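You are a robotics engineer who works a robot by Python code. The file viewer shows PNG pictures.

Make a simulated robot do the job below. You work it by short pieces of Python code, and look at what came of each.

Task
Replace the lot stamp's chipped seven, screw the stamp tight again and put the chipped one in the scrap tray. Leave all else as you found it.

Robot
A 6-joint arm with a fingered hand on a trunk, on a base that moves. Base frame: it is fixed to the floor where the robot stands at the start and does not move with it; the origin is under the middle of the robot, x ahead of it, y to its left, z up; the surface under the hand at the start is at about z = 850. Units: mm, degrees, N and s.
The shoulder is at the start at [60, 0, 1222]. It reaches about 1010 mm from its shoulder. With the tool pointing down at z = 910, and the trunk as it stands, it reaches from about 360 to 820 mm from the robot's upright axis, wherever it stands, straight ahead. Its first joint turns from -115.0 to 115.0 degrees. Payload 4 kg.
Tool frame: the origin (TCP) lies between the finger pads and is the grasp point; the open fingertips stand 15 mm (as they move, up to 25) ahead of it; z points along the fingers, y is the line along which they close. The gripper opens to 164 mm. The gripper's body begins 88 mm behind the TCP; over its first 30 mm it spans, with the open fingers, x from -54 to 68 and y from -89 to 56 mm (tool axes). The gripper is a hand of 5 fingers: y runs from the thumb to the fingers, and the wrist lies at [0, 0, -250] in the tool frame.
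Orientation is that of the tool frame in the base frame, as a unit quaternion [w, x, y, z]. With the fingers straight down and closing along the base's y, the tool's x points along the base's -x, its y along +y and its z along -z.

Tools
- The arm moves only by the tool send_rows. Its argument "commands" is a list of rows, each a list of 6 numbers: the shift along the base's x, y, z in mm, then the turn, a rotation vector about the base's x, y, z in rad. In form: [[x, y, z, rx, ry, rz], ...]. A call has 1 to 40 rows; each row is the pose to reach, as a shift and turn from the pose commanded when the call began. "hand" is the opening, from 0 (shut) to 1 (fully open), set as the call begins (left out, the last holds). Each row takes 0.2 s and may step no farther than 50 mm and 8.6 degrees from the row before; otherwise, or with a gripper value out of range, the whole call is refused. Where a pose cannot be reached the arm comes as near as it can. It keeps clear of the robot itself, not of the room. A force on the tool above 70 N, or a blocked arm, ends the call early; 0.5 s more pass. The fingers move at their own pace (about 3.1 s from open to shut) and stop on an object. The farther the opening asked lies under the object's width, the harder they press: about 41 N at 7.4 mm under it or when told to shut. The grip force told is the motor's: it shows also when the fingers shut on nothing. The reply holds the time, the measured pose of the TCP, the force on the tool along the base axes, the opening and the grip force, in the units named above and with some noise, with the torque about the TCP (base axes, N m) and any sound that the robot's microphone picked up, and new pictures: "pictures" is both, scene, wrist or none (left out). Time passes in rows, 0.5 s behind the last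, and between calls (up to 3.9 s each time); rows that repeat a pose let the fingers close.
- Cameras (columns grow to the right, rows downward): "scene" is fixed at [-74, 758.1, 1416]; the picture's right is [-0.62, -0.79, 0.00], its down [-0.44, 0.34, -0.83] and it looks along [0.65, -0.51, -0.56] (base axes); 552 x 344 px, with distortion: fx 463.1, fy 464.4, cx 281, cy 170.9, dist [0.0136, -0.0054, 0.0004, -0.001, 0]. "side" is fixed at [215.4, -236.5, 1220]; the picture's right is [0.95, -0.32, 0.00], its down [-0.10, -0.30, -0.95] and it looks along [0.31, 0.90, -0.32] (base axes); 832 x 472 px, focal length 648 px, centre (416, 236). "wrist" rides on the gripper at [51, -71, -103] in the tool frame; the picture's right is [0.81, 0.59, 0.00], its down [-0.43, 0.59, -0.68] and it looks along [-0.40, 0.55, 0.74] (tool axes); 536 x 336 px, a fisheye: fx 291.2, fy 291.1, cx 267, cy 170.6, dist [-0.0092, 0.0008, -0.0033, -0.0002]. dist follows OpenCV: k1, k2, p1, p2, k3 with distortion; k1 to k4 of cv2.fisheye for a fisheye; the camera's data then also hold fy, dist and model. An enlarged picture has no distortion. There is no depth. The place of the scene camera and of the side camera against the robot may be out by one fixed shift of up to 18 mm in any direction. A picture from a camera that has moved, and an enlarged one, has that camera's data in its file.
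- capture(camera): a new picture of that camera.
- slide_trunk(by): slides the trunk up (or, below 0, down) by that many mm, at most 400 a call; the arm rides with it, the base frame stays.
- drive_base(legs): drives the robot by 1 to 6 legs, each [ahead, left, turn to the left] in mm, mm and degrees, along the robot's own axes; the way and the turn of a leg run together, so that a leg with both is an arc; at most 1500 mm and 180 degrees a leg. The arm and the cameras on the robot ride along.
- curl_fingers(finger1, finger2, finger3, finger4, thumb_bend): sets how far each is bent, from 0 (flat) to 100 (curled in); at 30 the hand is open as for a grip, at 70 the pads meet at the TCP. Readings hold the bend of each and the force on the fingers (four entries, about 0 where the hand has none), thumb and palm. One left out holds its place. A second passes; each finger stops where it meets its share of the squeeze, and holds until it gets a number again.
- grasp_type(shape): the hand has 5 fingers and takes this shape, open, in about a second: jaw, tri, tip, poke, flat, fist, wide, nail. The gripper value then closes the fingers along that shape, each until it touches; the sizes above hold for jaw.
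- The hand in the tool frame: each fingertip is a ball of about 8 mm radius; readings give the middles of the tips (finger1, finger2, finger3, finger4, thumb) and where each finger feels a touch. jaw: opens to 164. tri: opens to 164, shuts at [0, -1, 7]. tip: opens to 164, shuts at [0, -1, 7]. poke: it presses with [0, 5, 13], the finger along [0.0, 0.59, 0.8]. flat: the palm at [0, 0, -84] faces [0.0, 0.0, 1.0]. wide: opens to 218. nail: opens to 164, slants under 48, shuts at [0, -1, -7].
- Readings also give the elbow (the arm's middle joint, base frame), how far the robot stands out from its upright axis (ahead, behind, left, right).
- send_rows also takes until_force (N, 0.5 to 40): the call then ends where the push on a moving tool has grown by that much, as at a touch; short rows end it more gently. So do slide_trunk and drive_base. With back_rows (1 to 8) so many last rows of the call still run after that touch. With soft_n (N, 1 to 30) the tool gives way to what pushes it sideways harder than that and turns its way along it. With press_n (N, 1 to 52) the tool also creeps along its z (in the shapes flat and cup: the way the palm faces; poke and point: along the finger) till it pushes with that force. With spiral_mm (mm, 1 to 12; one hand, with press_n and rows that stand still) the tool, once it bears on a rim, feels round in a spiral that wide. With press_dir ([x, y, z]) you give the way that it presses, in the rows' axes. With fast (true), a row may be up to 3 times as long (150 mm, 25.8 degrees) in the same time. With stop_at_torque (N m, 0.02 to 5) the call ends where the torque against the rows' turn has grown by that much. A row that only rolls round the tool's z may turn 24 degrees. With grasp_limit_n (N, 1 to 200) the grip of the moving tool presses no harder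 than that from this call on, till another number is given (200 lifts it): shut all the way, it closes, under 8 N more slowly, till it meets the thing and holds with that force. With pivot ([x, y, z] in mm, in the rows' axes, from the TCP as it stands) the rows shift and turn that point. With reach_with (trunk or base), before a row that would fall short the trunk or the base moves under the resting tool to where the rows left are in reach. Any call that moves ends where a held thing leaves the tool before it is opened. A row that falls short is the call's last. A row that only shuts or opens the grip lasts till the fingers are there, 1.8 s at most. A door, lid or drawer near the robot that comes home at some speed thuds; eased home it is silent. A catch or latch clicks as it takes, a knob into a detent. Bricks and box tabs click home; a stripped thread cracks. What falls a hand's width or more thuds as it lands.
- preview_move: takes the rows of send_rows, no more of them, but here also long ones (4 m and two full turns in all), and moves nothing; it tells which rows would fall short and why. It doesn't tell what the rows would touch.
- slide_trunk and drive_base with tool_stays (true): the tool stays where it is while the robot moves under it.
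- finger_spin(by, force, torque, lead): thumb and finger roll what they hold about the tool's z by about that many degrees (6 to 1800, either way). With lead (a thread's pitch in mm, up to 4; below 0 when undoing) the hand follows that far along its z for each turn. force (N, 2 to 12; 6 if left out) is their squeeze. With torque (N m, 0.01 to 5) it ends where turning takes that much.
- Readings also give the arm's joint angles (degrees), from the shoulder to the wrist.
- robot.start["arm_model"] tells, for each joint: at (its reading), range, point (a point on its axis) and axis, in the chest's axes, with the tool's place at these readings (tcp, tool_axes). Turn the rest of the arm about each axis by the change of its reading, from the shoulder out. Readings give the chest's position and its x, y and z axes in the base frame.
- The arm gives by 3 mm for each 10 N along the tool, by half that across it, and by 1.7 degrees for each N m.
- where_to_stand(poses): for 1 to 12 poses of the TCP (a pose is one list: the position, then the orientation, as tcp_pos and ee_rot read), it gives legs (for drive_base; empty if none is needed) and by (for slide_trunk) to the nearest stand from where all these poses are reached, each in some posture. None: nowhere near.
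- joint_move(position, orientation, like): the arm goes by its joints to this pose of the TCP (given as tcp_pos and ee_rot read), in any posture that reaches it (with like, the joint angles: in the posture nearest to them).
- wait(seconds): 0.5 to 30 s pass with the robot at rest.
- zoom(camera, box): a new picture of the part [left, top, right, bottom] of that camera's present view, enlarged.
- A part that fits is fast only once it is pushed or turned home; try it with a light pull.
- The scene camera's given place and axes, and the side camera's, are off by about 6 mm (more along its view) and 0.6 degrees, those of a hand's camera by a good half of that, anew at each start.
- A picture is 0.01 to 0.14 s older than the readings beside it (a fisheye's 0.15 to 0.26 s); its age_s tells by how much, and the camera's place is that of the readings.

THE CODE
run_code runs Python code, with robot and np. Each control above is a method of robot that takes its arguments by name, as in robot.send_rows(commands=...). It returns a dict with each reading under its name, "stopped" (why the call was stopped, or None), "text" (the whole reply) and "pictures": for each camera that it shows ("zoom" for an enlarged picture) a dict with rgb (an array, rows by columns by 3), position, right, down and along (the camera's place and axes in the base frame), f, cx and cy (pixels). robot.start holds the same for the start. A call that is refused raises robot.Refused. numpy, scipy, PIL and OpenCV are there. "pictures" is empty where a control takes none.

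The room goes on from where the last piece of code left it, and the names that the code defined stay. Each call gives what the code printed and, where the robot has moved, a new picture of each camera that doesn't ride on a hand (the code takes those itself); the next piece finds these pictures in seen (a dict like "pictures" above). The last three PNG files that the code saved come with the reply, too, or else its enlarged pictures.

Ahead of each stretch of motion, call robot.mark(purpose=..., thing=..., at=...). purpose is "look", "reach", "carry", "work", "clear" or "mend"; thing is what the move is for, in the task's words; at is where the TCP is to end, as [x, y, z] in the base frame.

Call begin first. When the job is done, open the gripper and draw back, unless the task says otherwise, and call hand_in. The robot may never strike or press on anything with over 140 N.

Request:
begin()

```text
The code runs in /workdir/runs/start0.
time: 0.0
tcp_pos: [410.3, 377.5, 1040.4]
ee_rot: [0.001, 0.0, 1.0, -0.001]
wrist_force: [0.0, 0.3, 0.2]
wrist_torque: [-0.01, -0.02, 0.0]
gripper_width: 164.1
gripper_force: 0.0
shape: jaw
bend: [30.0, 30.0, 30.0, 30.0, 30.0]
finger forces: [0.1, 0.1, 0.0, 0.1, 0.0, 0.0]
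fingertips: [[84.5, -27.8, 7.4], [53.1, 72.9, 6.7], [-53.6, 72.8, 6.4], [-85.7, -28.4, 7.0], [-0.1, -90.4, 7.3]]
joint angles: [-47.1, 24.6, 0.0, 106.1, 0.0, 49.3, -42.9]
elbow: [181.8, 135.2, 1525.8]
trunk travel left (down, up): [-750.0, 240.0]
robot x, y, heading: [-0.9, 2.2, -0.3]
stands out: [508.0, 308.0, 464.0, 308.0]
chest position: [1.5, 2.6, 1221.3]
chest axes: [[1.0, 0.0, -0.0009], [0.0, 1.0, -0.0022], [0.0009, 0.0022, 1.0]]
at 0 s; pictures: scene, side
```

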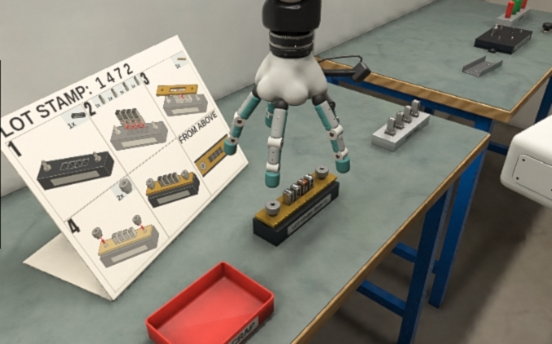

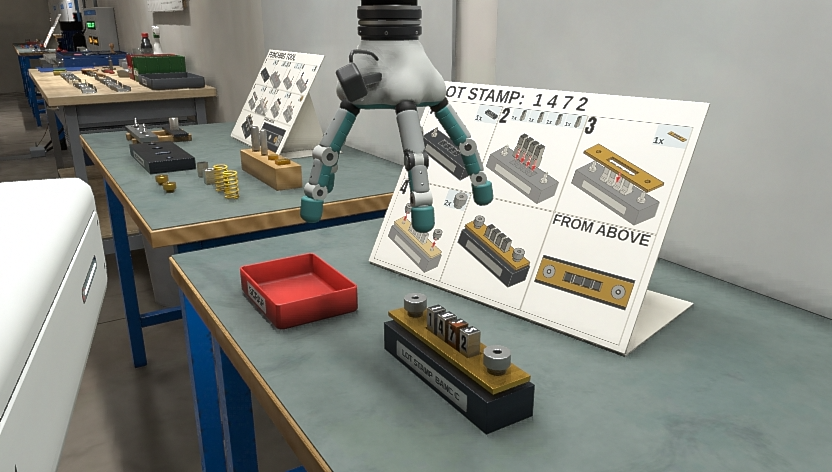

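```python
from PIL import Image
import json
print({k:(v if k not in('pictures','text') else None) for k,v in robot.start.items()})
for k,p in robot.start['pictures'].items():
    print(k,{a:b for a,b in p.items() if a!='rgb'})
def sv(p,n):
    Image.fromarray(p['rgb']).save(n)
r=robot.zoom(camera='side',box=[370,270,560,440]); sv(r['pictures']['zoom'],'a.png'); print({a:b for a,b in r['pictures']['zoom'].items() if a!='rgb'}, r['pictures']['zoom']['rgb'].shape)
r=robot.zoom(camera='side',box=[360,70,720,360]); sv(r['pictures']['zoom'],'b.png')
r=robot.zoom(camera='scene',box=[355,85,445,160]); sv(r['pictures']['zoom'],'c.png')
```

```text
{'stopped': None, 'text': None, 'time': 0.0, 'tcp_pos': [410.3, 377.5, 1040.4], 'ee_rot': [0.001, 0.0, 1.0, -0.001], 'wrist_force': [0.0, 0.3, 0.2], 'wrist_torque': [-0.01, -0.02, 0.0], 'gripper_width': 164.1, 'gripper_force': 0.0, 'shape': 'jaw', 'bend': [30.0, 30.0, 30.0, 30.0, 30.0], 'finger forces': [0.1, 0.1, 0.0, 0.1, 0.0, 0.0], 'fingertips': [[84.5, -27.8, 7.4], [53.1, 72.9, 6.7], [-53.6, 72.8, 6.4], [-85.7, -28.4, 7.0], [-0.1, -90.4, 7.3]], 'joint angles': [-47.1, 24.6, 0.0, 106.1, 0.0, 49.3, -42.9], 'elbow': [181.8, 135.2, 1525.8], 'trunk travel left (down, up)': [-750.0, 240.0], 'robot x, y, heading': [-0.9, 2.2, -0.3], 'stands out': [508.0, 308.0, 464.0, 308.0], 'chest position': [1.5, 2.6, 1221.3], 'chest axes': [[1.0, 0.0, -0.0009], [0.0, 1.0, -0.0022], [0.0009, 0.0022, 1.0]], 'pictures': None, 'arm_model': {'at': [-47.06, 24.56, 0.0, 106.1, 0.0, 49.28, -42.91], 'range': [[-112.0, 112.0], [-18.0, 155.0], [0.0, 0.0], [2.0, 147.0], [-164.0, 164.0], [-81.0, 81.0], [-172.0, 172.0]], 'point': [[59.0, -2.5, -99.6], [58.9, -2.7, 0.4], [88.8, 29.3, 96.7], [182.6, 129.9, 305.4], [266.8, 220.4, 251.0], [409.0, 373.5, 72.4], [409.2,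 373.7, 2.4]], 'axis': [[0.0009, 0.0022, -1.0], [-0.732, 0.6813, 0.0008], [0.0, 0.0, 0.0], [-0.732, 0.6813, 0.0008], [0.5174, 0.5568, -0.6499], [-0.732, 0.6813, 0.0008], [0.0017, 0.003, -1.0]], 'slides': [False, False, False, False, False, False, False], 'tcp': [409.5, 374.2, -177.7], 'tool_axes': [[-1.0, 0.0006, -0.0017], [0.0006, 1.0, 0.003], [0.0017, 0.003, -1.0]]}}
scene {'position': array([ -74. ,  758.1, 1416. ]), 'right': array([-0.6173, -0.7867,  0.    ]), 'down': array([-0.4397,  0.345 , -0.8292]), 'along': array([ 0.6524, -0.5119, -0.5589]), 'f': 463.1, 'cx': 281.0, 'cy': 170.9, 'fy': 464.4, 'dist': array([ 0.0136, -0.0054,  0.0004, -0.001 ,  0.    ]), 'model': 'radial', 'age_s': 0.051}
wrist {'position': array([ 360.3,  306. , 1144.2]), 'right': array([-8.085e-01,  5.885e-01,  6.000e-04]), 'down': array([0.4339, 0.5955, 0.6761]), 'along': array([ 0.3976,  0.5469, -0.7368]), 'f': 291.2, 'cx': 267.0, 'cy': 170.6, 'fy': 291.1, 'dist': array([-0.0092,  0.0008, -0.0033, -0.0002]), 'model': 'fisheye', 'age_s': 0.256}
side {'position': array([ 215.4, -236.5, 1220. ]), 'right': array([ 0.9461, -0.3238,  0.    ]), 'down': array([-0.1022, -0.2988, -0.9488]), 'along': array([ 0.3072,  0.8977, -0.3158]), 'f': 648.4, 'cx': 416.0, 'cy': 236.0, 'age_s': 0.052}
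{'position': array([ 215.4, -236.5, 1220. ]), 'right': array([ 0.9461, -0.3238,  0.    ]), 'down': array([-0.1022, -0.2988, -0.9488]), 'along': array([ 0.3072,  0.8977, -0.3158]), 'f': 1800.3, 'cx': 280.0, 'cy': -94.4, 'age_s': 0.052} (472, 832, 3)
at 0 s; pictures: a.png, b.png, c.png
```

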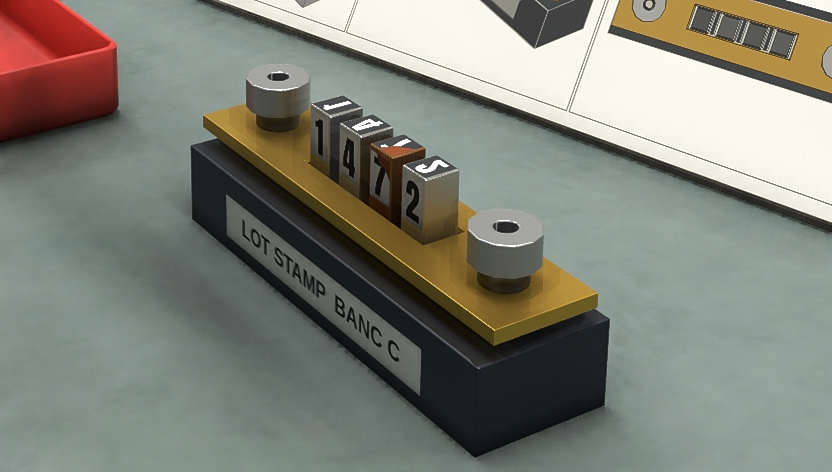

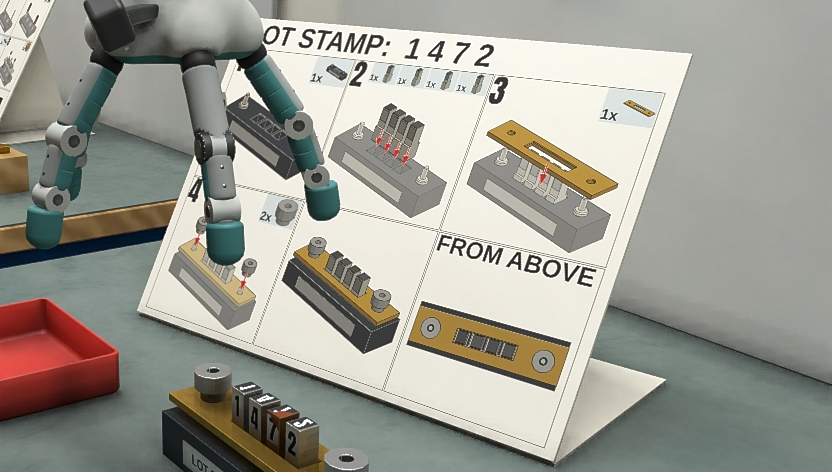

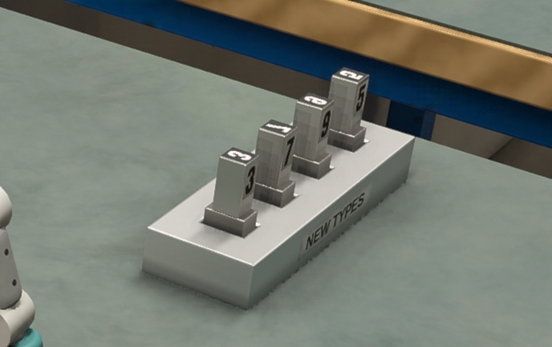

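```python
r=robot.zoom(camera='side',box=[470,100,700,230]); sv(r['pictures']['zoom'],'a.png')
r=robot.zoom(camera='scene',box=[240,160,350,250]); sv(r['pictures']['zoom'],'b.png')
r=robot.capture(camera='wrist'); sv(r['pictures']['wrist'],'c.png')
```

```text
at 0 s; pictures: a.png, b.png, c.png
```

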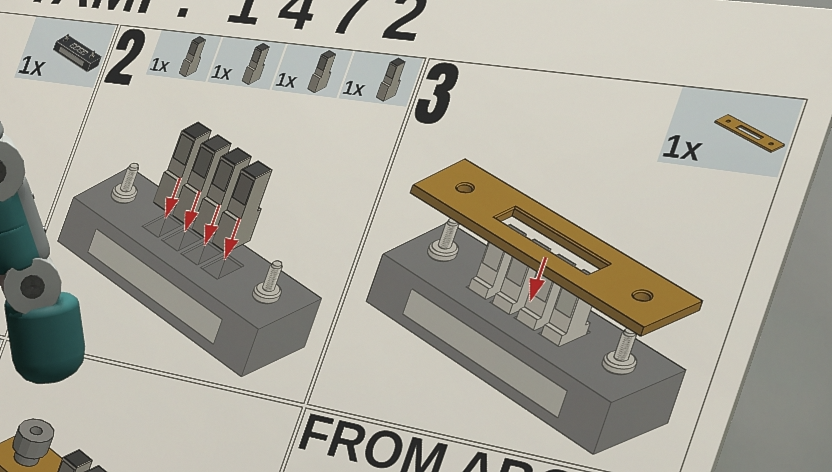

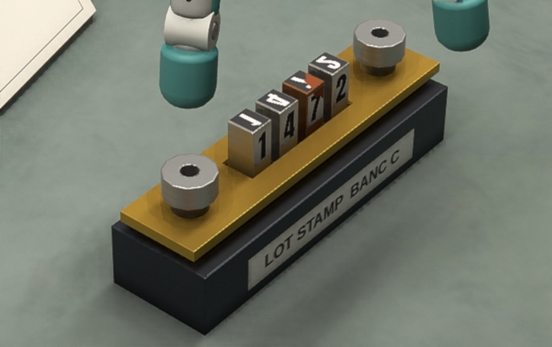

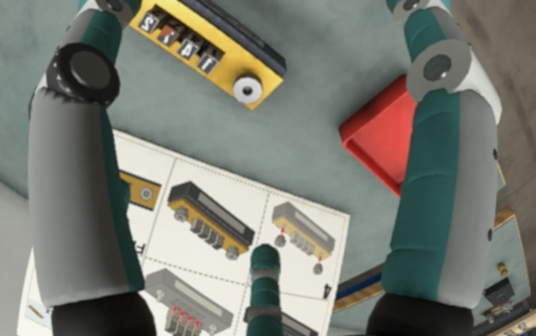

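```python
import cv2
from scipy.spatial.transform import Rotation as Rot
from scipy.optimize import least_squares
np.set_printoptions(precision=2,suppress=True,linewidth=160)
def camR(c): 
    R=np.array([c['right'],c['down'],c['along']],float)
    u,s,vt=np.linalg.svd(R); return u@vt
def proj(P,c):
    P=np.atleast_2d(np.array(P,float)); X=(P-c['position'])@camR(c).T
    f=c['f']; fy=c.get('fy',f); K=np.array([[f,0,c['cx']],[0,fy,c['cy']],[0,0,1.]])
    m=c.get('model')
    if m=='fisheye':
        return cv2.fisheye.projectPoints(X[None].copy(),np.zeros(3),np.zeros(3),K,np.array(c['dist'],float))[0][0]
    if m=='radial':
        return cv2.projectPoints(X,np.zeros(3),np.zeros(3),K,np.array(c['dist'],float))[0][:,0]
    return np.c_[f*X[:,0]/X[:,2]+c['cx'],fy*X[:,1]/X[:,2]+c['cy']]
def ray(uv,c):
    f=c['f']; fy=c.get('fy',f); K=np.array([[f,0,c['cx']],[0,fy,c['cy']],[0,0,1.]])
    m=c.get('model'); uv=np.array(uv,float).reshape(1,1,2)
    if m=='fisheye': x=cv2.fisheye.undistortPoints(uv,K,np.array(c['dist'],float))[0,0]
    elif m=='radial': x=cv2.undistortPoints(uv,K,np.array(c['dist'],float))[0,0]
    else: x=np.array([(uv[0,0,0]-c['cx'])/f,(uv[0,0,1]-c['cy'])/fy])
    d=camR(c).T@np.array([x[0],x[1],1.]); return d/np.linalg.norm(d)
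def onz(uv,c,z):
    d=ray(uv,c); return c['position']+d*(z-c['position'][2])/d[2]
def tri(obs):
    A=np.zeros((3,3));b=np.zeros(3)
    for uv,c in obs:
        d=ray(uv,c);M=np.eye(3)-np.outer(d,d);A+=M;b+=M@c['position']
    P=np.linalg.solve(A,b)
    return P,[float(np.linalg.norm(np.cross(P-c['position'],ray(uv,c)))) for uv,c in obs]
def zm(cam,box,n=None):
    p=robot.zoom(camera=cam,box=[int(b) for b in box])['pictures']['zoom']
    if n: sv(p,n)
    return p
def up(p,n,s=2,box=None):
    im=p['rgb']
    if box: im=im[box[1]:box[3],box[0]:box[2]]
    Image.fromarray(cv2.resize(im,None,fx=s,fy=s,interpolation=cv2.INTER_CUBIC)).save(n)
Z={}
Z['s1']=zm('side',[378,282,517,361],'a.png')
Z['s2']=zm('side',[420,325,559,440],'b.png')
Z['c1']=zm('scene',[248,160,345,250]); up(Z['c1'],'c.png')
for k in Z: print(k,Z[k]['f'],Z[k]['cx'],Z[k]['cy'],Z[k]['rgb'].shape)
```

```text
s1 3874.0 227.8 -274.8 (472, 832, 3)
s2 2661.3 114.3 -365.3 (472, 832, 3)
c1 1789.9 215.8 41.9 (347, 552, 3)
at 0 s; pictures: a.png, b.png, c.png
```

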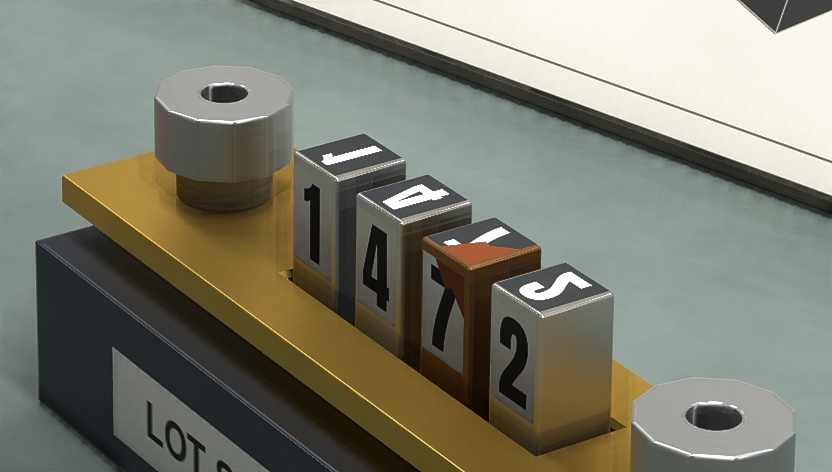

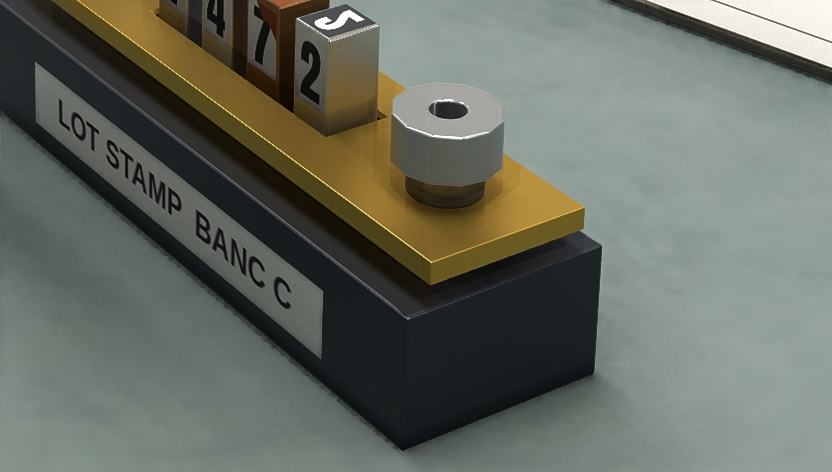

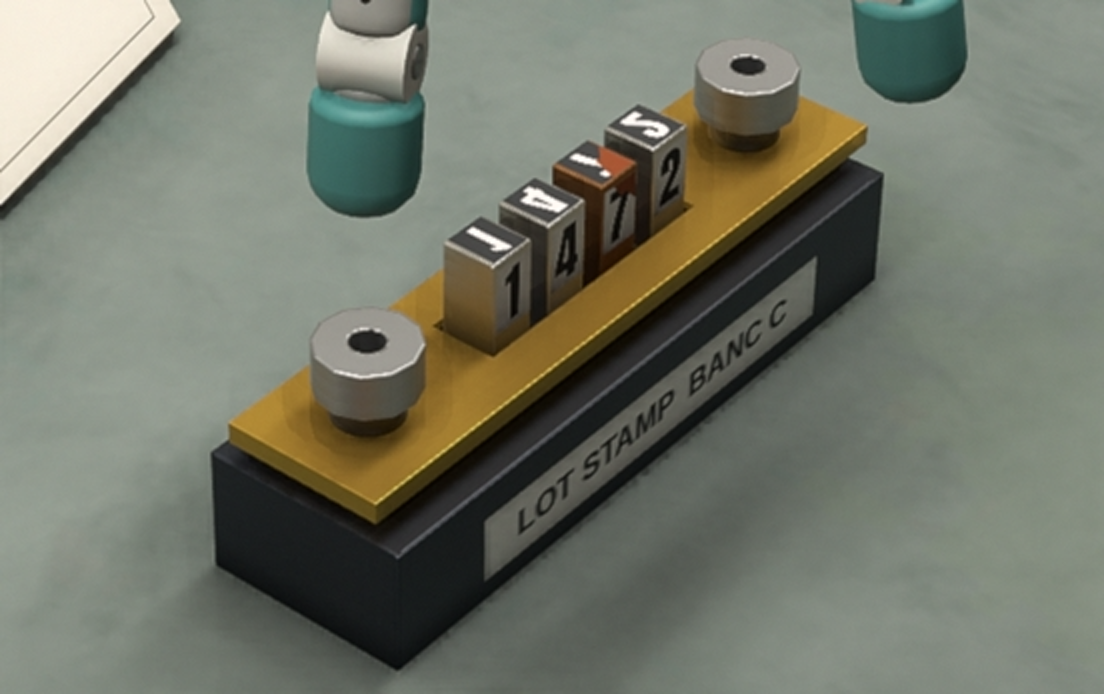

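```python
h=lambda u,v,s=2:((u+.5)/s-.5,(v+.5)/s-.5)
print('nutA',tri([((224,93),Z['s1']),(h(367,341),Z['c1'])]))
print('nutB',tri([((714,415),Z['s1']),(h(747,65),Z['c1'])]))
print('plate A-front top',tri([((63,176),Z['s1']),(h(377,508),Z['c1'])]))
print('plate B-front top',tri([((432,263),Z['s2']),(h(867,126),Z['c1'])]))
print('base A-front top',tri([((36,242),Z['s1']),(h(399,557),Z['c1'])]))
print('base A-front bot',tri([((39,400),Z['s1']),(h(399,669),Z['c1'])]))
print('base B-front top',tri([((408,319),Z['s2']),(h(884,173),Z['c1'])]))
print('base B-front bot',tri([((403,450),Z['s2']),(h(875,279),Z['c1'])]))
Z['w1']=zm('wrist',[130,0,300,115]); up(Z['w1'],'a.png')
print({a:b for a,b in Z['w1'].items() if a!='rgb'})
Z['c2']=zm('scene',[360,92,452,150]); up(Z['c2'],'b.png')
Z['s3']=zm('side',[285,170,510,250],'c.png')
```

```text
nutA (array([426.21, 384.88, 928.85]), [1.5835873452908746, 1.5835873452909046])
nutB (array([457.47, 243.92, 928.52]), [2.400257118026238, 2.4002571180264676])
plate A-front top (array([399.99, 402.62, 908.02]), [1.8503432374645705, 1.8503432374648399])
plate B-front top (array([441.31, 216.96, 907.69]), [2.614362608957502, 2.6143626089576015])
base A-front top (array([394.29, 400.79, 896.44]), [1.405196462286291, 1.4051964622860824])
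base A-front bot (array([394.43, 400.86, 863.21]), [1.2929001324303486, 1.292900132430304])
base B-front top (array([435.46, 215.61, 895.84]), [2.571303135423832, 2.5713031354238467])
base B-front bot (array([435.47, 215.68, 862.5 ]), [2.6326904197261265, 2.6326904197261687])
{'position': array([ 360.3,  306. , 1144.2]), 'right': array([-0.81,  0.59,  0.  ]), 'down': array([0.43, 0.6 , 0.68]), 'along': array([ 0.4 ,  0.55, -0.74]), 'f': 744.5, 'cx': 439.2, 'cy': 613.8, 'age_s': 0.256}
at 0 s; pictures: a.png, b.png, c.png
```

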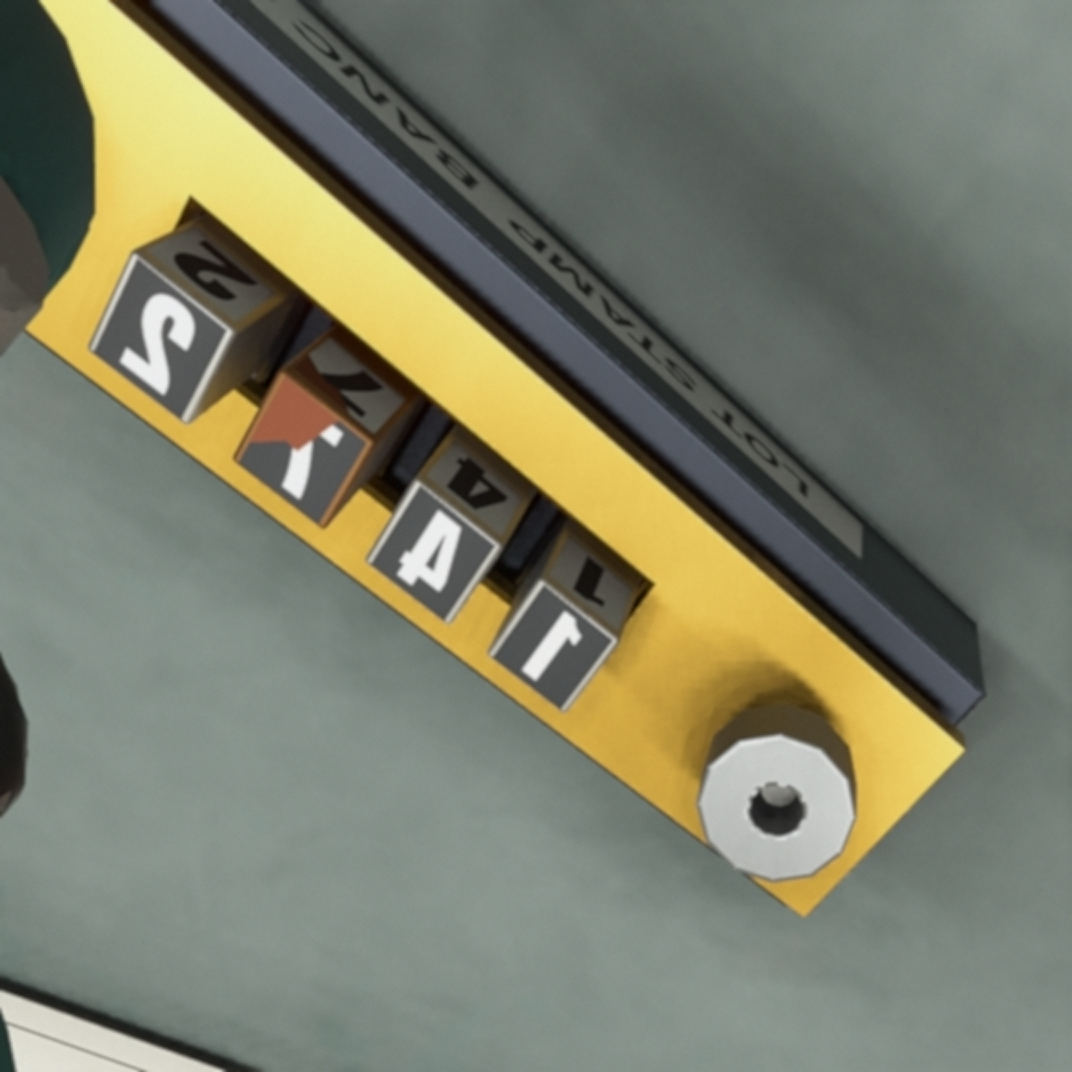

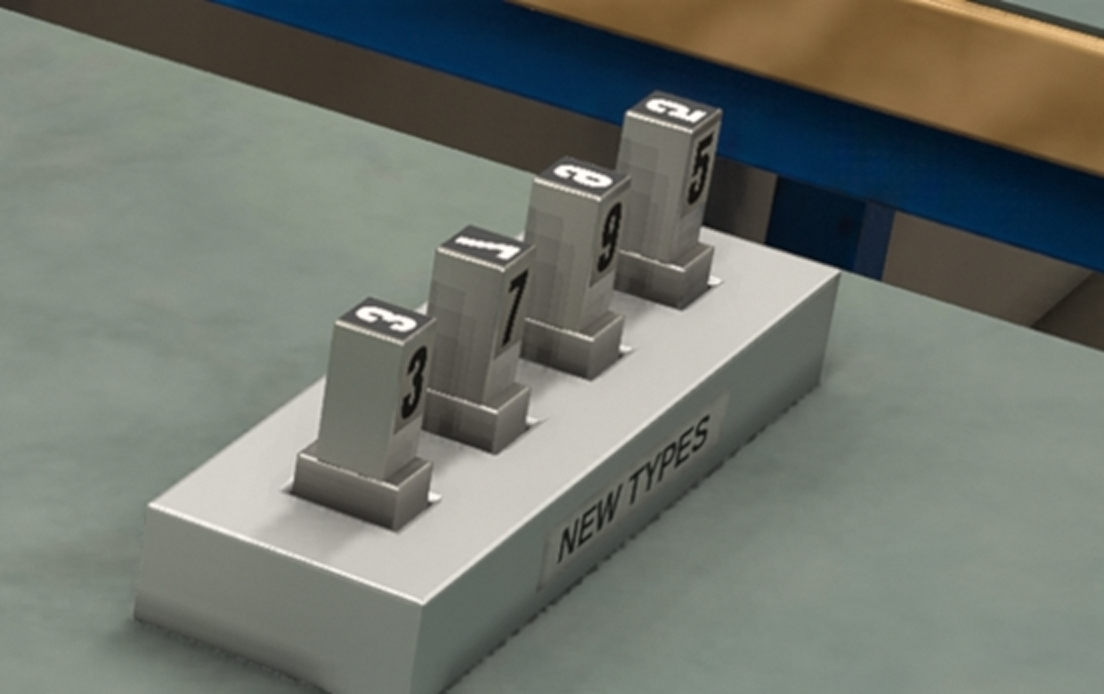

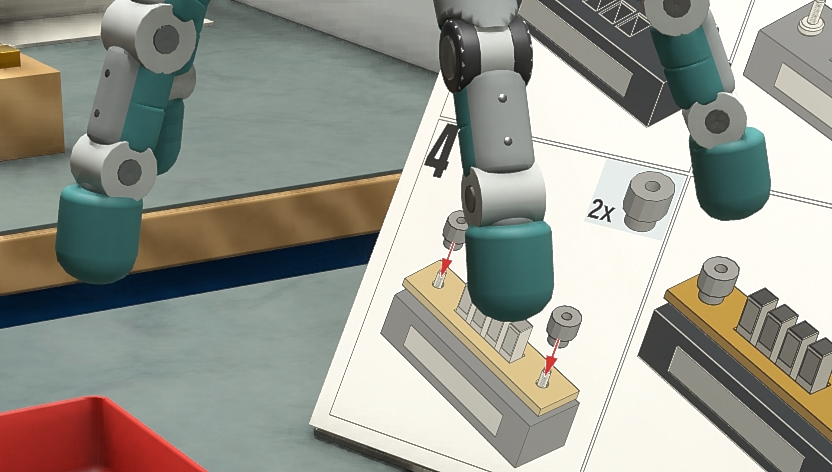

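```python
def Rq(q): return Rot.from_quat([q[1],q[2],q[3],q[0]]).as_matrix()
S0=robot.start
def tag(p,cam,r=None):
    p['cam']=cam
    if r is not None: p['tcp']=np.array(r['tcp_pos'],float); p['R']=Rq(r['ee_rot'])
    return p
for k in Z: tag(Z[k],{'s':'side','c':'scene','w':'wrist'}[k[0]],S0)
PAR=dict(cx=441,cy=314,yaw=12.5,z0=850,hb=33,Lb=95,Wb=25,Lp=95,Wp=20,zp=45,tp=5,Ln=72,zn=66,pit=20,tu=6.5,tv=8,zt=68,Ls=39,Ws=9)
for c in('side','scene','wrist'):
    for i in range(6): PAR[c+str(i)]=0.
for i in range(3): PAR['sh'+str(i)]=0.
def st(P,u,v,z):  # u toward A (+y), v toward back (+x)
    a=np.radians(P['yaw']); return np.array([P['cx']+v*np.cos(a)-u*np.sin(a),P['cy']+v*np.sin(a)+u*np.cos(a),P['z0']+z])
def cor(c,P=None):
    P=P or PAR; n=c['cam']; d=np.array([P[n+str(i)] for i in range(6)]); o=dict(c); R=camR(c)
    if n=='wrist':
        o['position']=c['position']+c['R']@d[:3]; dR=Rot.from_rotvec(c['R']@np.radians(d[3:])).as_matrix()
    else:
        o['position']=c['position']+d[:3]+np.array([P['sh'+str(i)] for i in range(3)]); dR=Rot.from_rotvec(np.radians(d[3:])).as_matrix()
    R=R@dR.T; o['right'],o['down'],o['along']=R; return o
SU={'A':1,'B':-1}; SV={'f':-1,'b':1}
def pt(name,P=None):
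    P=P or PAR
    if callable(name): return name(P)
    if not isinstance(name,str): return np.array(name,float)
    w=name.split()
    if w[0]=='nut': return st(P,SU[w[1]]*P['Ln'],0,P['zn'])
    su,sv_=SU[w[1][0]],SV[w[1][1]]
    if w[0]=='pl': return st(P,su*P['Lp'],sv_*P['Wp'],P['zp']-(P['tp'] if len(w)>2 else 0))
    if w[0]=='sl': return st(P,su*P['Ls'],sv_*P['Ws'],P['zp'])
    if w[0]=='ba': return st(P,su*P['Lb'],sv_*P['Wb'],0 if len(w)>2 else P['hb'])
    i={'t1':1.5,'t4':.5,'t7':-.5,'t2':-1.5}[w[0]]
    return st(P,i*P['pit']+su*P['tu'],sv_*P['tv'],P['zt'])
OBS=[]
def add(k,s,d,sig=1.0):
    for n,uv in (d.items() if isinstance(d,dict) else d): OBS.append((k,n,np.array(h(*uv,s)),sig))
add('s1',1,{'nut A':(224,93),'nut B':(714,415),'pl Af':(63,176),'pl Af b':(63,203),'ba Af':(36,242),'ba Af b':(39,400),'t1 Af':(295,151),'t1 Ab':(364,133),'t1 Bb':(406,160),'t1 Bf':(337,180),'t4 Af':(357,192),'t4 Ab':(428,174),'t4 Bb':(471,203),'t4 Bf':(401,222),'t7 Af':(422,237),'t7 Ab':(495,218),'t7 Bb':(541,247),'t7 Bf':(470,269),'t2 Af':(492,284),'t2 Ab':(566,263),'t2 Bb':(613,294),'t2 Bf':(541,317),'sl Af':(278,273),'sl Bb':(624,427)},1.5)
add('s2',1,{'nut B':(449,109),'pl Bf':(432,263),'pl Bf b':(431,285),'pl Bb':(585,208),'pl Bb b':(584,230),'ba Bf':(408,319),'ba Bf b':(403,450),'ba Bb':(602,245),'ba Bb b':(594,373)},1.2)
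add('c1',2,{'nut A':(367,341),'nut B':(747,65),'pl Af':(377,508),'pl Af b':(377,524),'pl Ab':(229,425),'pl Ab b':(230,441),'pl Bf':(867,126),'pl Bf b':(866,141),'ba Af':(399,557),'ba Af b':(399,669),'ba Ab':(212,453),'ba Ab b':(217,565),'ba Bf':(884,173),'ba Bf b':(875,279),'t1 Ab':(444,241),'t1 Af':(494,266),'t1 Bf':(531,239),'t1 Bb':(481,216),'t2 Ab':(605,127),'t2 Af':(653,149),'t2 Bf':(686,125),'t2 Bb':(638,104)},0.8)
add('w1',2,{'nut A':(777,807),'pl Af':(966,749),'pl Ab':(805,917),'ba Af':(986,693),'ba Af b':(976,623),'t1 Af':(617,640),'t1 Ab':(566,711),'t1 Bb':(489,653),'t1 Bf':(541,579),'t4 Af':(500,545),'t4 Ab':(449,623),'t4 Bb':(367,561),'t4 Bf':(417,480),'t7 Af':(373,443),'t7 Ab':(324,527),'t7 Bb':(235,459),'t7 Bf':(283,371),'t2 Af':(233,331),'t2 Ab':(187,422),'t2 Bb':(90,347),'t2 Bf':(135,251),'sl Af':(654,583),'sl Bf':(190,195)},0.8)
PRI={'z0':(850,4)}
for c,(a,b) in dict(side=(5,.5),scene=(5,.5),wrist=(2.2,.3)).items():
    for i in range(6): PRI[c+str(i)]=(0,a if i<3 else b)
for i in range(3): PRI['sh'+str(i)]=(0,9)
EXTRA=[]
def fit(show=True,thr=2.5):
    ks=list(PAR)
    def res(x):
        P=dict(zip(ks,x)); C={k:cor(Z[k],P) for k in set(o[0] for o in OBS)}
        for k in C:
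            if k+'_0' in P: 
                C[k]['position']=C[k]['position']+np.array([P[k+'_%d'%i] for i in range(3)])
                R=camR(C[k])@Rot.from_rotvec(np.radians([P[k+'_%d'%i] for i in range(3,6)])).as_matrix().T
                C[k]['right'],C[k]['down'],C[k]['along']=R
        r=np.zeros((len(OBS),2))
        for k in C:
            ii=[i for i,o in enumerate(OBS) if o[0]==k]
            r[ii]=(proj([pt(OBS[i][1],P) for i in ii],C[k])-np.array([OBS[i][2] for i in ii]))/np.array([OBS[i][3] for i in ii])[:,None]
        return np.r_[r.ravel(),[(P[k]-m)/s for k,(m,s) in PRI.items()],[e(P) for e in EXTRA]]
    s=least_squares(res,[PAR[k] for k in ks])
    cov=np.linalg.pinv(s.jac.T@s.jac)
    for k,x in zip(ks,s.x): PAR[k]=x
    if show:
        print('rms',np.sqrt(np.mean(s.fun**2)))
        print(', '.join('%s=%.2f(%.2f)'%(k,x,np.sqrt(cov[i,i])) for i,(k,x) in enumerate(zip(ks,s.x)) if '_' not in k))
        for i,o in enumerate(OBS):
            if np.linalg.norm(s.fun[2*i:2*i+2])>thr: print('  res',o[0],o[1] if isinstance(o[1],str) else i,s.fun[2*i:2*i+2])
fit()
T0=np.array(S0['tcp_pos']);R0=Rq(S0['ee_rot'])
tips=[T0+R0@np.array(t) for t in S0['fingertips']]
print(proj(tips,cor(Z['s3'])),proj(tips,cor(Z['c1']))*2)
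sd=cor(tag(S0['pictures']['side'],'side')); sc=cor(tag(S0['pictures']['scene'],'scene'))
print('card',onz((369,262),sd,PAR['z0']),onz((626,357),sd,PAR['z0']),onz((113,301),sc,PAR['z0']),onz((249,165),sc,PAR['z0']),tri([((710,103),sd),((177,36),sc)]))
```

```text
rms 0.5178968054370918
cx=455.64(2.41), cy=316.38(2.28), yaw=12.47(0.21), z0=852.20(2.39), hb=33.58(0.31), Lb=95.18(0.58), Wb=27.87(0.20), Lp=95.47(0.58), Wp=21.84(0.17), zp=45.58(0.36), tp=5.52(0.19), Ln=72.38(0.46), zn=66.08(0.49), pit=20.14(0.13), tu=6.66(0.06), tv=7.22(0.06), zt=69.88(0.50), Ls=38.94(0.28), Ws=8.95(0.16), side0=2.39(3.89), side1=-1.04(4.51), side2=-2.25(3.55), side3=-0.05(0.12), side4=0.20(0.12), side5=-0.32(0.23), scene0=-0.28(3.99), scene1=1.65(4.52), scene2=0.14(3.70), scene3=-0.06(0.14), scene4=-0.18(0.20), scene5=0.34(0.22), wrist0=0.41(2.15), wrist1=-0.12(2.15), wrist2=0.26(1.93), wrist3=0.26(0.17), wrist4=0.11(0.21), wrist5=0.06(0.21), sh0=6.81(4.32), sh1=1.98(4.00), sh2=-6.83(4.26)
[[106.42 265.2 ]
 [147.63 160.03]
 [486.89 129.37]
 [716.78 202.75]
 [500.75 300.  ]] [[ 881.54   80.34]
 [ 355.84  191.66]
 [  37.    -55.31]
 [ 347.01 -261.96]
 [ 819.22 -194.83]]
card [465.2  680.16 852.2 ] [656.74 295.2  852.2 ] [467.05 671.42 852.2 ] [652.3  293.83 852.2 ] (array([ 787.69,  362.27, 1117.89]), [0.925841368915499, 0.9258413689152422])
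at 0 s; pictures: none, as the robot has not moved
```

```python
PRI['z0']=(850,2); fit(False)
print({k:round(PAR[k],1) for k in('cx','cy','z0','yaw')},pt('nut A'),pt('nut B'))
sd=cor(tag(S0['pictures']['side'],'side')); sc=cor(tag(S0['pictures']['scene'],'scene'))
print('edge',[onz(u,sd,850) for u in[(171,257),(320,471)]],[onz(u,sc,850) for u in[(490,135),(300,338)]])
print('tray rim',[onz(u,sd,880) for u in[(240,268),(313,253),(358,285),(280,302)]],[onz(u,sc,880) for u in[(146,321),(223,262),(275,295)]])
print('rack types',[onz(h(*u),cor(tag(Z['c2'],'scene')),920) for u in[(385,318),(484,245),(581,176),(672,108)]],onz(h(134,615),cor(Z['c2']),850))
robot.mark(purpose='reach',thing='first nut of the lot stamp',at=[float(x) for x in pt('nut A')])
r=robot.grasp_type(shape='tip'); print(r['text'])
```

```text
{'cx': np.float64(455.8), 'cy': np.float64(316.4), 'z0': np.float64(851.1), 'yaw': np.float64(12.5)} [440.15 387.17 917.27] [471.47 245.58 917.27]
edge [array([173.46, 811.83, 850.  ]), array([296.63, 219.38, 850.  ])] [array([ 402.75, -249.02,  850.  ]), array([242.03, 488.76, 850.  ])]
tray rim [array([269.42, 644.85, 880.  ]), array([377.34, 671.39, 880.  ]), array([410.02, 529.82, 880.  ]), array([306.03, 509.79, 880.  ])] [array([377.35, 653.89, 880.  ]), array([408.45, 510.18, 880.  ]), array([304.33, 485.51, 880.  ])]
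rack types [array([523.13, -15.52, 920.  ]), array([531.82, -54.36, 920.  ]), array([540.  , -93.37, 920.  ]), array([ 549.03, -132.9 ,  920.  ])] [553.26  10.39 850.  ]
time: 0.9
tcp_pos: [410.6, 377.8, 1040.3]
ee_rot: [0.0, 0.0, 1.0, -0.001]
wrist_force: [-0.9, 0.5, 0.0]
wrist_torque: [0.02, 0.01, 0.04]
gripper_width: 164.1
gripper_force: 0.0
shape: tip
bend: [0.0, 30.0, 30.0, 0.0, 21.0]
finger forces: [0.0, 0.1, 0.0, 0.1, 0.0, 0.0]
fingertips: [[111.0, -36.5, -8.7], [53.1, 72.9, 6.7], [-53.6, 72.8, 6.4], [-111.5, -36.2, -9.3], [-0.1, -90.4, 7.3]]
joint angles: [-47.1, 24.7, 0.0, 105.9, 0.0, 49.4, -42.9]
elbow: [183.0, 134.0, 1525.5]
trunk travel left (down, up): [-750.0, 240.0]
robot x, y, heading: [-0.9, 2.2, -0.3]
stands out: [536.0, 308.0, 464.0, 308.0]
chest position: [1.5, 2.6, 1221.3]
chest axes: [[1.0, 0.0, -0.0009], [0.0, 1.0, -0.0022], [0.0009, 0.0022, 1.0]]
at 1 s; pictures: scene, side
```

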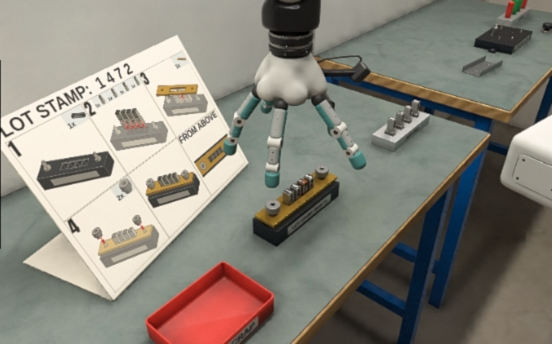

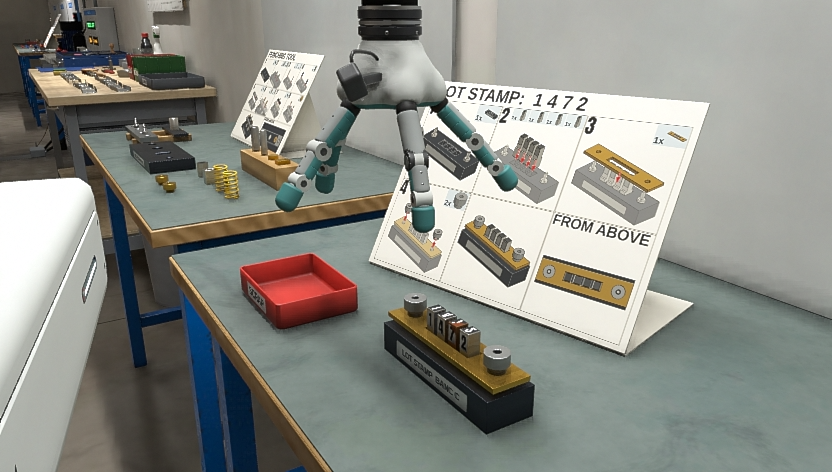

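```python
last=r
def Rdown(yaw):  # yaw: turn about base z from the start orientation
    return Rot.from_euler('z',yaw,degrees=True).as_matrix()@np.diag([-1.,1,-1])
def brief(r):
    print('t',r['time'],'tcp',r['tcp_pos'],'rot',np.round(np.degrees(Rot.from_matrix(Rq(r['ee_rot'])@np.diag([-1.,1,-1])).as_euler('xyz')),2),'F',r['wrist_force'],'T',r['wrist_torque'],'w',r['gripper_width'],'gf',r['gripper_force'],'ff',r['finger forces'],'stopped',r['stopped'])
    print('   tips',r['fingertips'])
    ex=[l for l in r['text'].split('\n') if l.split(':')[0] not in ('time','tcp_pos','ee_rot','wrist_force','wrist_torque','gripper_width','gripper_force','shape','bend','finger forces','fingertips','joint angles','elbow','trunk travel left (down, up)','robot x, y, heading','stands out','chest position','chest axes')]
    if ex: print('   ',ex)
def path(way,R1=None,n=None,vmax=35,amax=7.5,p0=None,R0=None,rnd=0,rot_span=(0,1)):
    p0=np.array(last['tcp_pos'],float) if p0 is None else np.array(p0,float)
    R0=Rq(last['ee_rot']) if R0 is None else R0
    rv=np.zeros(3) if R1 is None else Rot.from_matrix(R1@R0.T).as_rotvec()
    W=[p0]+[np.array(w,float) for w in way]
    pts=[W[0]]
    for i in range(1,len(W)-1):
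        a,b,c=W[i-1],W[i],W[i+1]; la,lc=np.linalg.norm(a-b),np.linalg.norm(c-b)
        ra=min(rnd,la*(.9 if i==1 else .5)); rc=min(rnd,lc*(.9 if i==len(W)-2 else .5))
        s=b+(a-b)/la*ra; e=b+(c-b)/lc*rc
        for t in np.linspace(0,1,12): pts.append((1-t)**2*s+2*t*(1-t)*b+t*t*e)
    pts.append(W[-1]); pts=np.array(pts)
    L=np.r_[0,np.cumsum(np.linalg.norm(np.diff(pts,axis=0),axis=1)+1e-9)]
    if n is None: n=int(max(2,np.ceil(1.5*L[-1]/vmax),np.ceil(1.5*np.degrees(np.linalg.norm(rv))/amax/(rot_span[1]-rot_span[0]))))
    rows=[]
    for i in range(1,n+1):
        t=i/n; s=3*t*t-2*t**3
        tr=np.clip((t-rot_span[0])/(rot_span[1]-rot_span[0]),0,1); sr=3*tr*tr-2*tr**3
        p=np.array([np.interp(s*L[-1],L,pts[:,j]) for j in range(3)])
        rows.append([float(x) for x in np.r_[p-p0,rv*sr]])
    return rows
def send(rows,**k):
    global last
    last=robot.send_rows(commands=rows,**k); brief(last); return last
YAW=PAR['yaw']-90
nA=pt('nut A')
rows=path([nA+[0,0,48]],Rdown(YAW),amax=8.2)
print(len(rows),robot.preview_move(commands=rows)['text'])
r=send(rows,hand=52/164)
w=robot.capture(camera='wrist')['pictures']['wrist']; Z['w2f']=tag(w,'wrist',r); up(w,'a.png')
```

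```text
15 every row is in reach
fingertips at the last pose, as now bent (base frame): [[381.0, 488.0, 976.0], [500.0, 455.0, 960.0], [523.0, 351.0, 961.0], [429.0, 271.0, 976.0], [352.0, 368.0, 960.0]]
t 4.9 tcp [440.8, 386.7, 967.3] rot [ -0.16   0.02 -77.82] F [-0.3, 0.0, 0.3] T [0.03, 0.0, 0.0] w 52.1 gf 0.1 ff [0.1, 0.0, 0.0, 0.1, 0.0, 0.1] stopped None
   tips [[113.4, -36.6, -11.7], [20.4, 27.4, 5.7], [-20.1, 27.3, 5.8], [-113.2, -36.7, -11.3], [-0.4, -33.8, 7.0]]
    ["joints allow a turn about the tool's z of: [140.0, -200.0]"]
at 5 s; pictures: scene, side, a.png
```

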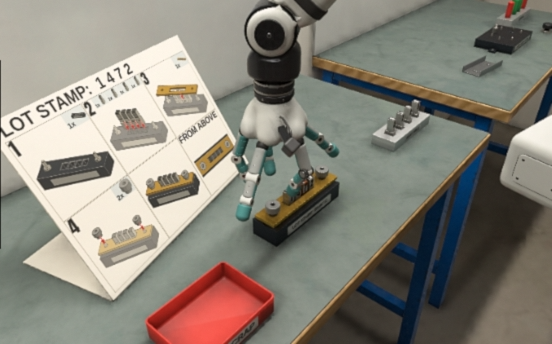

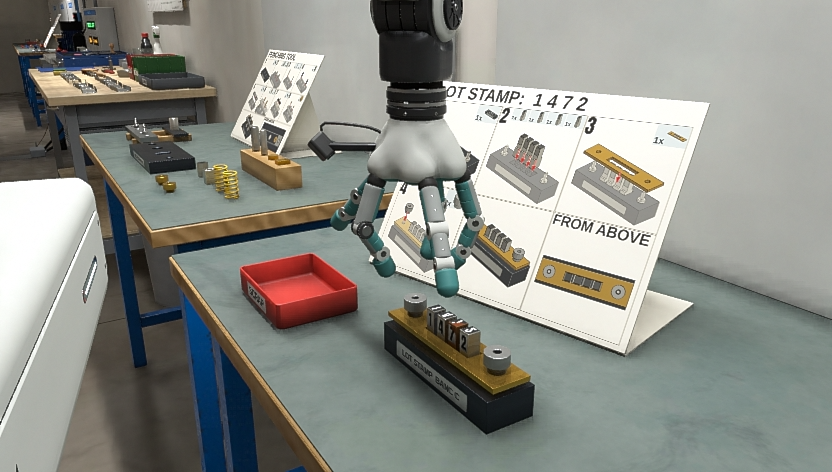

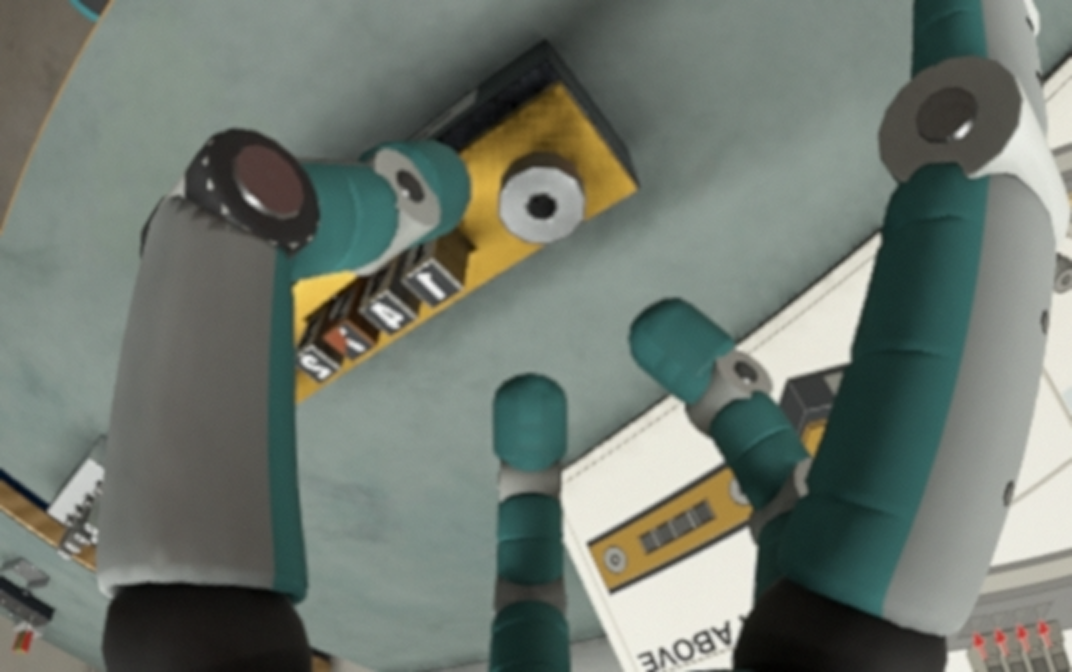

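```python
def wz(k,box,n,s=2):
    Z[k]=tag(zm('wrist',box),'wrist',last); 
    # exact camera pose from the picture's own data
    up(Z[k],n,s); return Z[k]
wz('w2',[140,10,330,200],'a.png')
p=Z['w2']; print(p['f'],p['cx'],p['cy'],p['position'],p['R'].T@(p['position']-p['tcp']))
for n in ['nut A','pl Af','pl Ab','ba Af','ba Af b','t1 Ab','t2 Bb']: print(n,(proj(pt(n),cor(p))[0]+.5)*2-.5)
Z['s4']=tag(zm('side',[345,235,484,314],'b.png'),'side')
def tipsw(r): return np.array(r['tcp_pos'])+np.array(r['fingertips'])@Rq(r['ee_rot']).T
print(proj(tipsw(last),cor(Z['s4'])))
wz('w2b',[215,135,385,250],'c.png'); print((proj(tipsw(last),cor(Z['w2b']))+.5)*2-.5)
```

```text
688.5 365.0 461.0 [ 360.8  421.  1069.3] [  50.44  -71.25 -101.78]
nut A [738.68 620.34]
pl Af [786.91 299.63]
pl Ab [969.45 569.62]
ba Af [754.26 227.15]
ba Af b [751.5  156.56]
t1 Ab [556.72 812.02]
t2 Bb [ 198.86 1034.46]
[[-27.92 -67.99]
 [492.13  91.89]
 [611.26 156.9 ]
 [606.5  313.88]
 [263.57 193.24]]
[[ 2333.94 -1493.99]
 [  711.34   399.44]
 [  323.08   584.59]
 [ -962.48   754.17]
 [   42.11    -2.48]]
at 5 s; pictures: a.png, b.png, c.png
```

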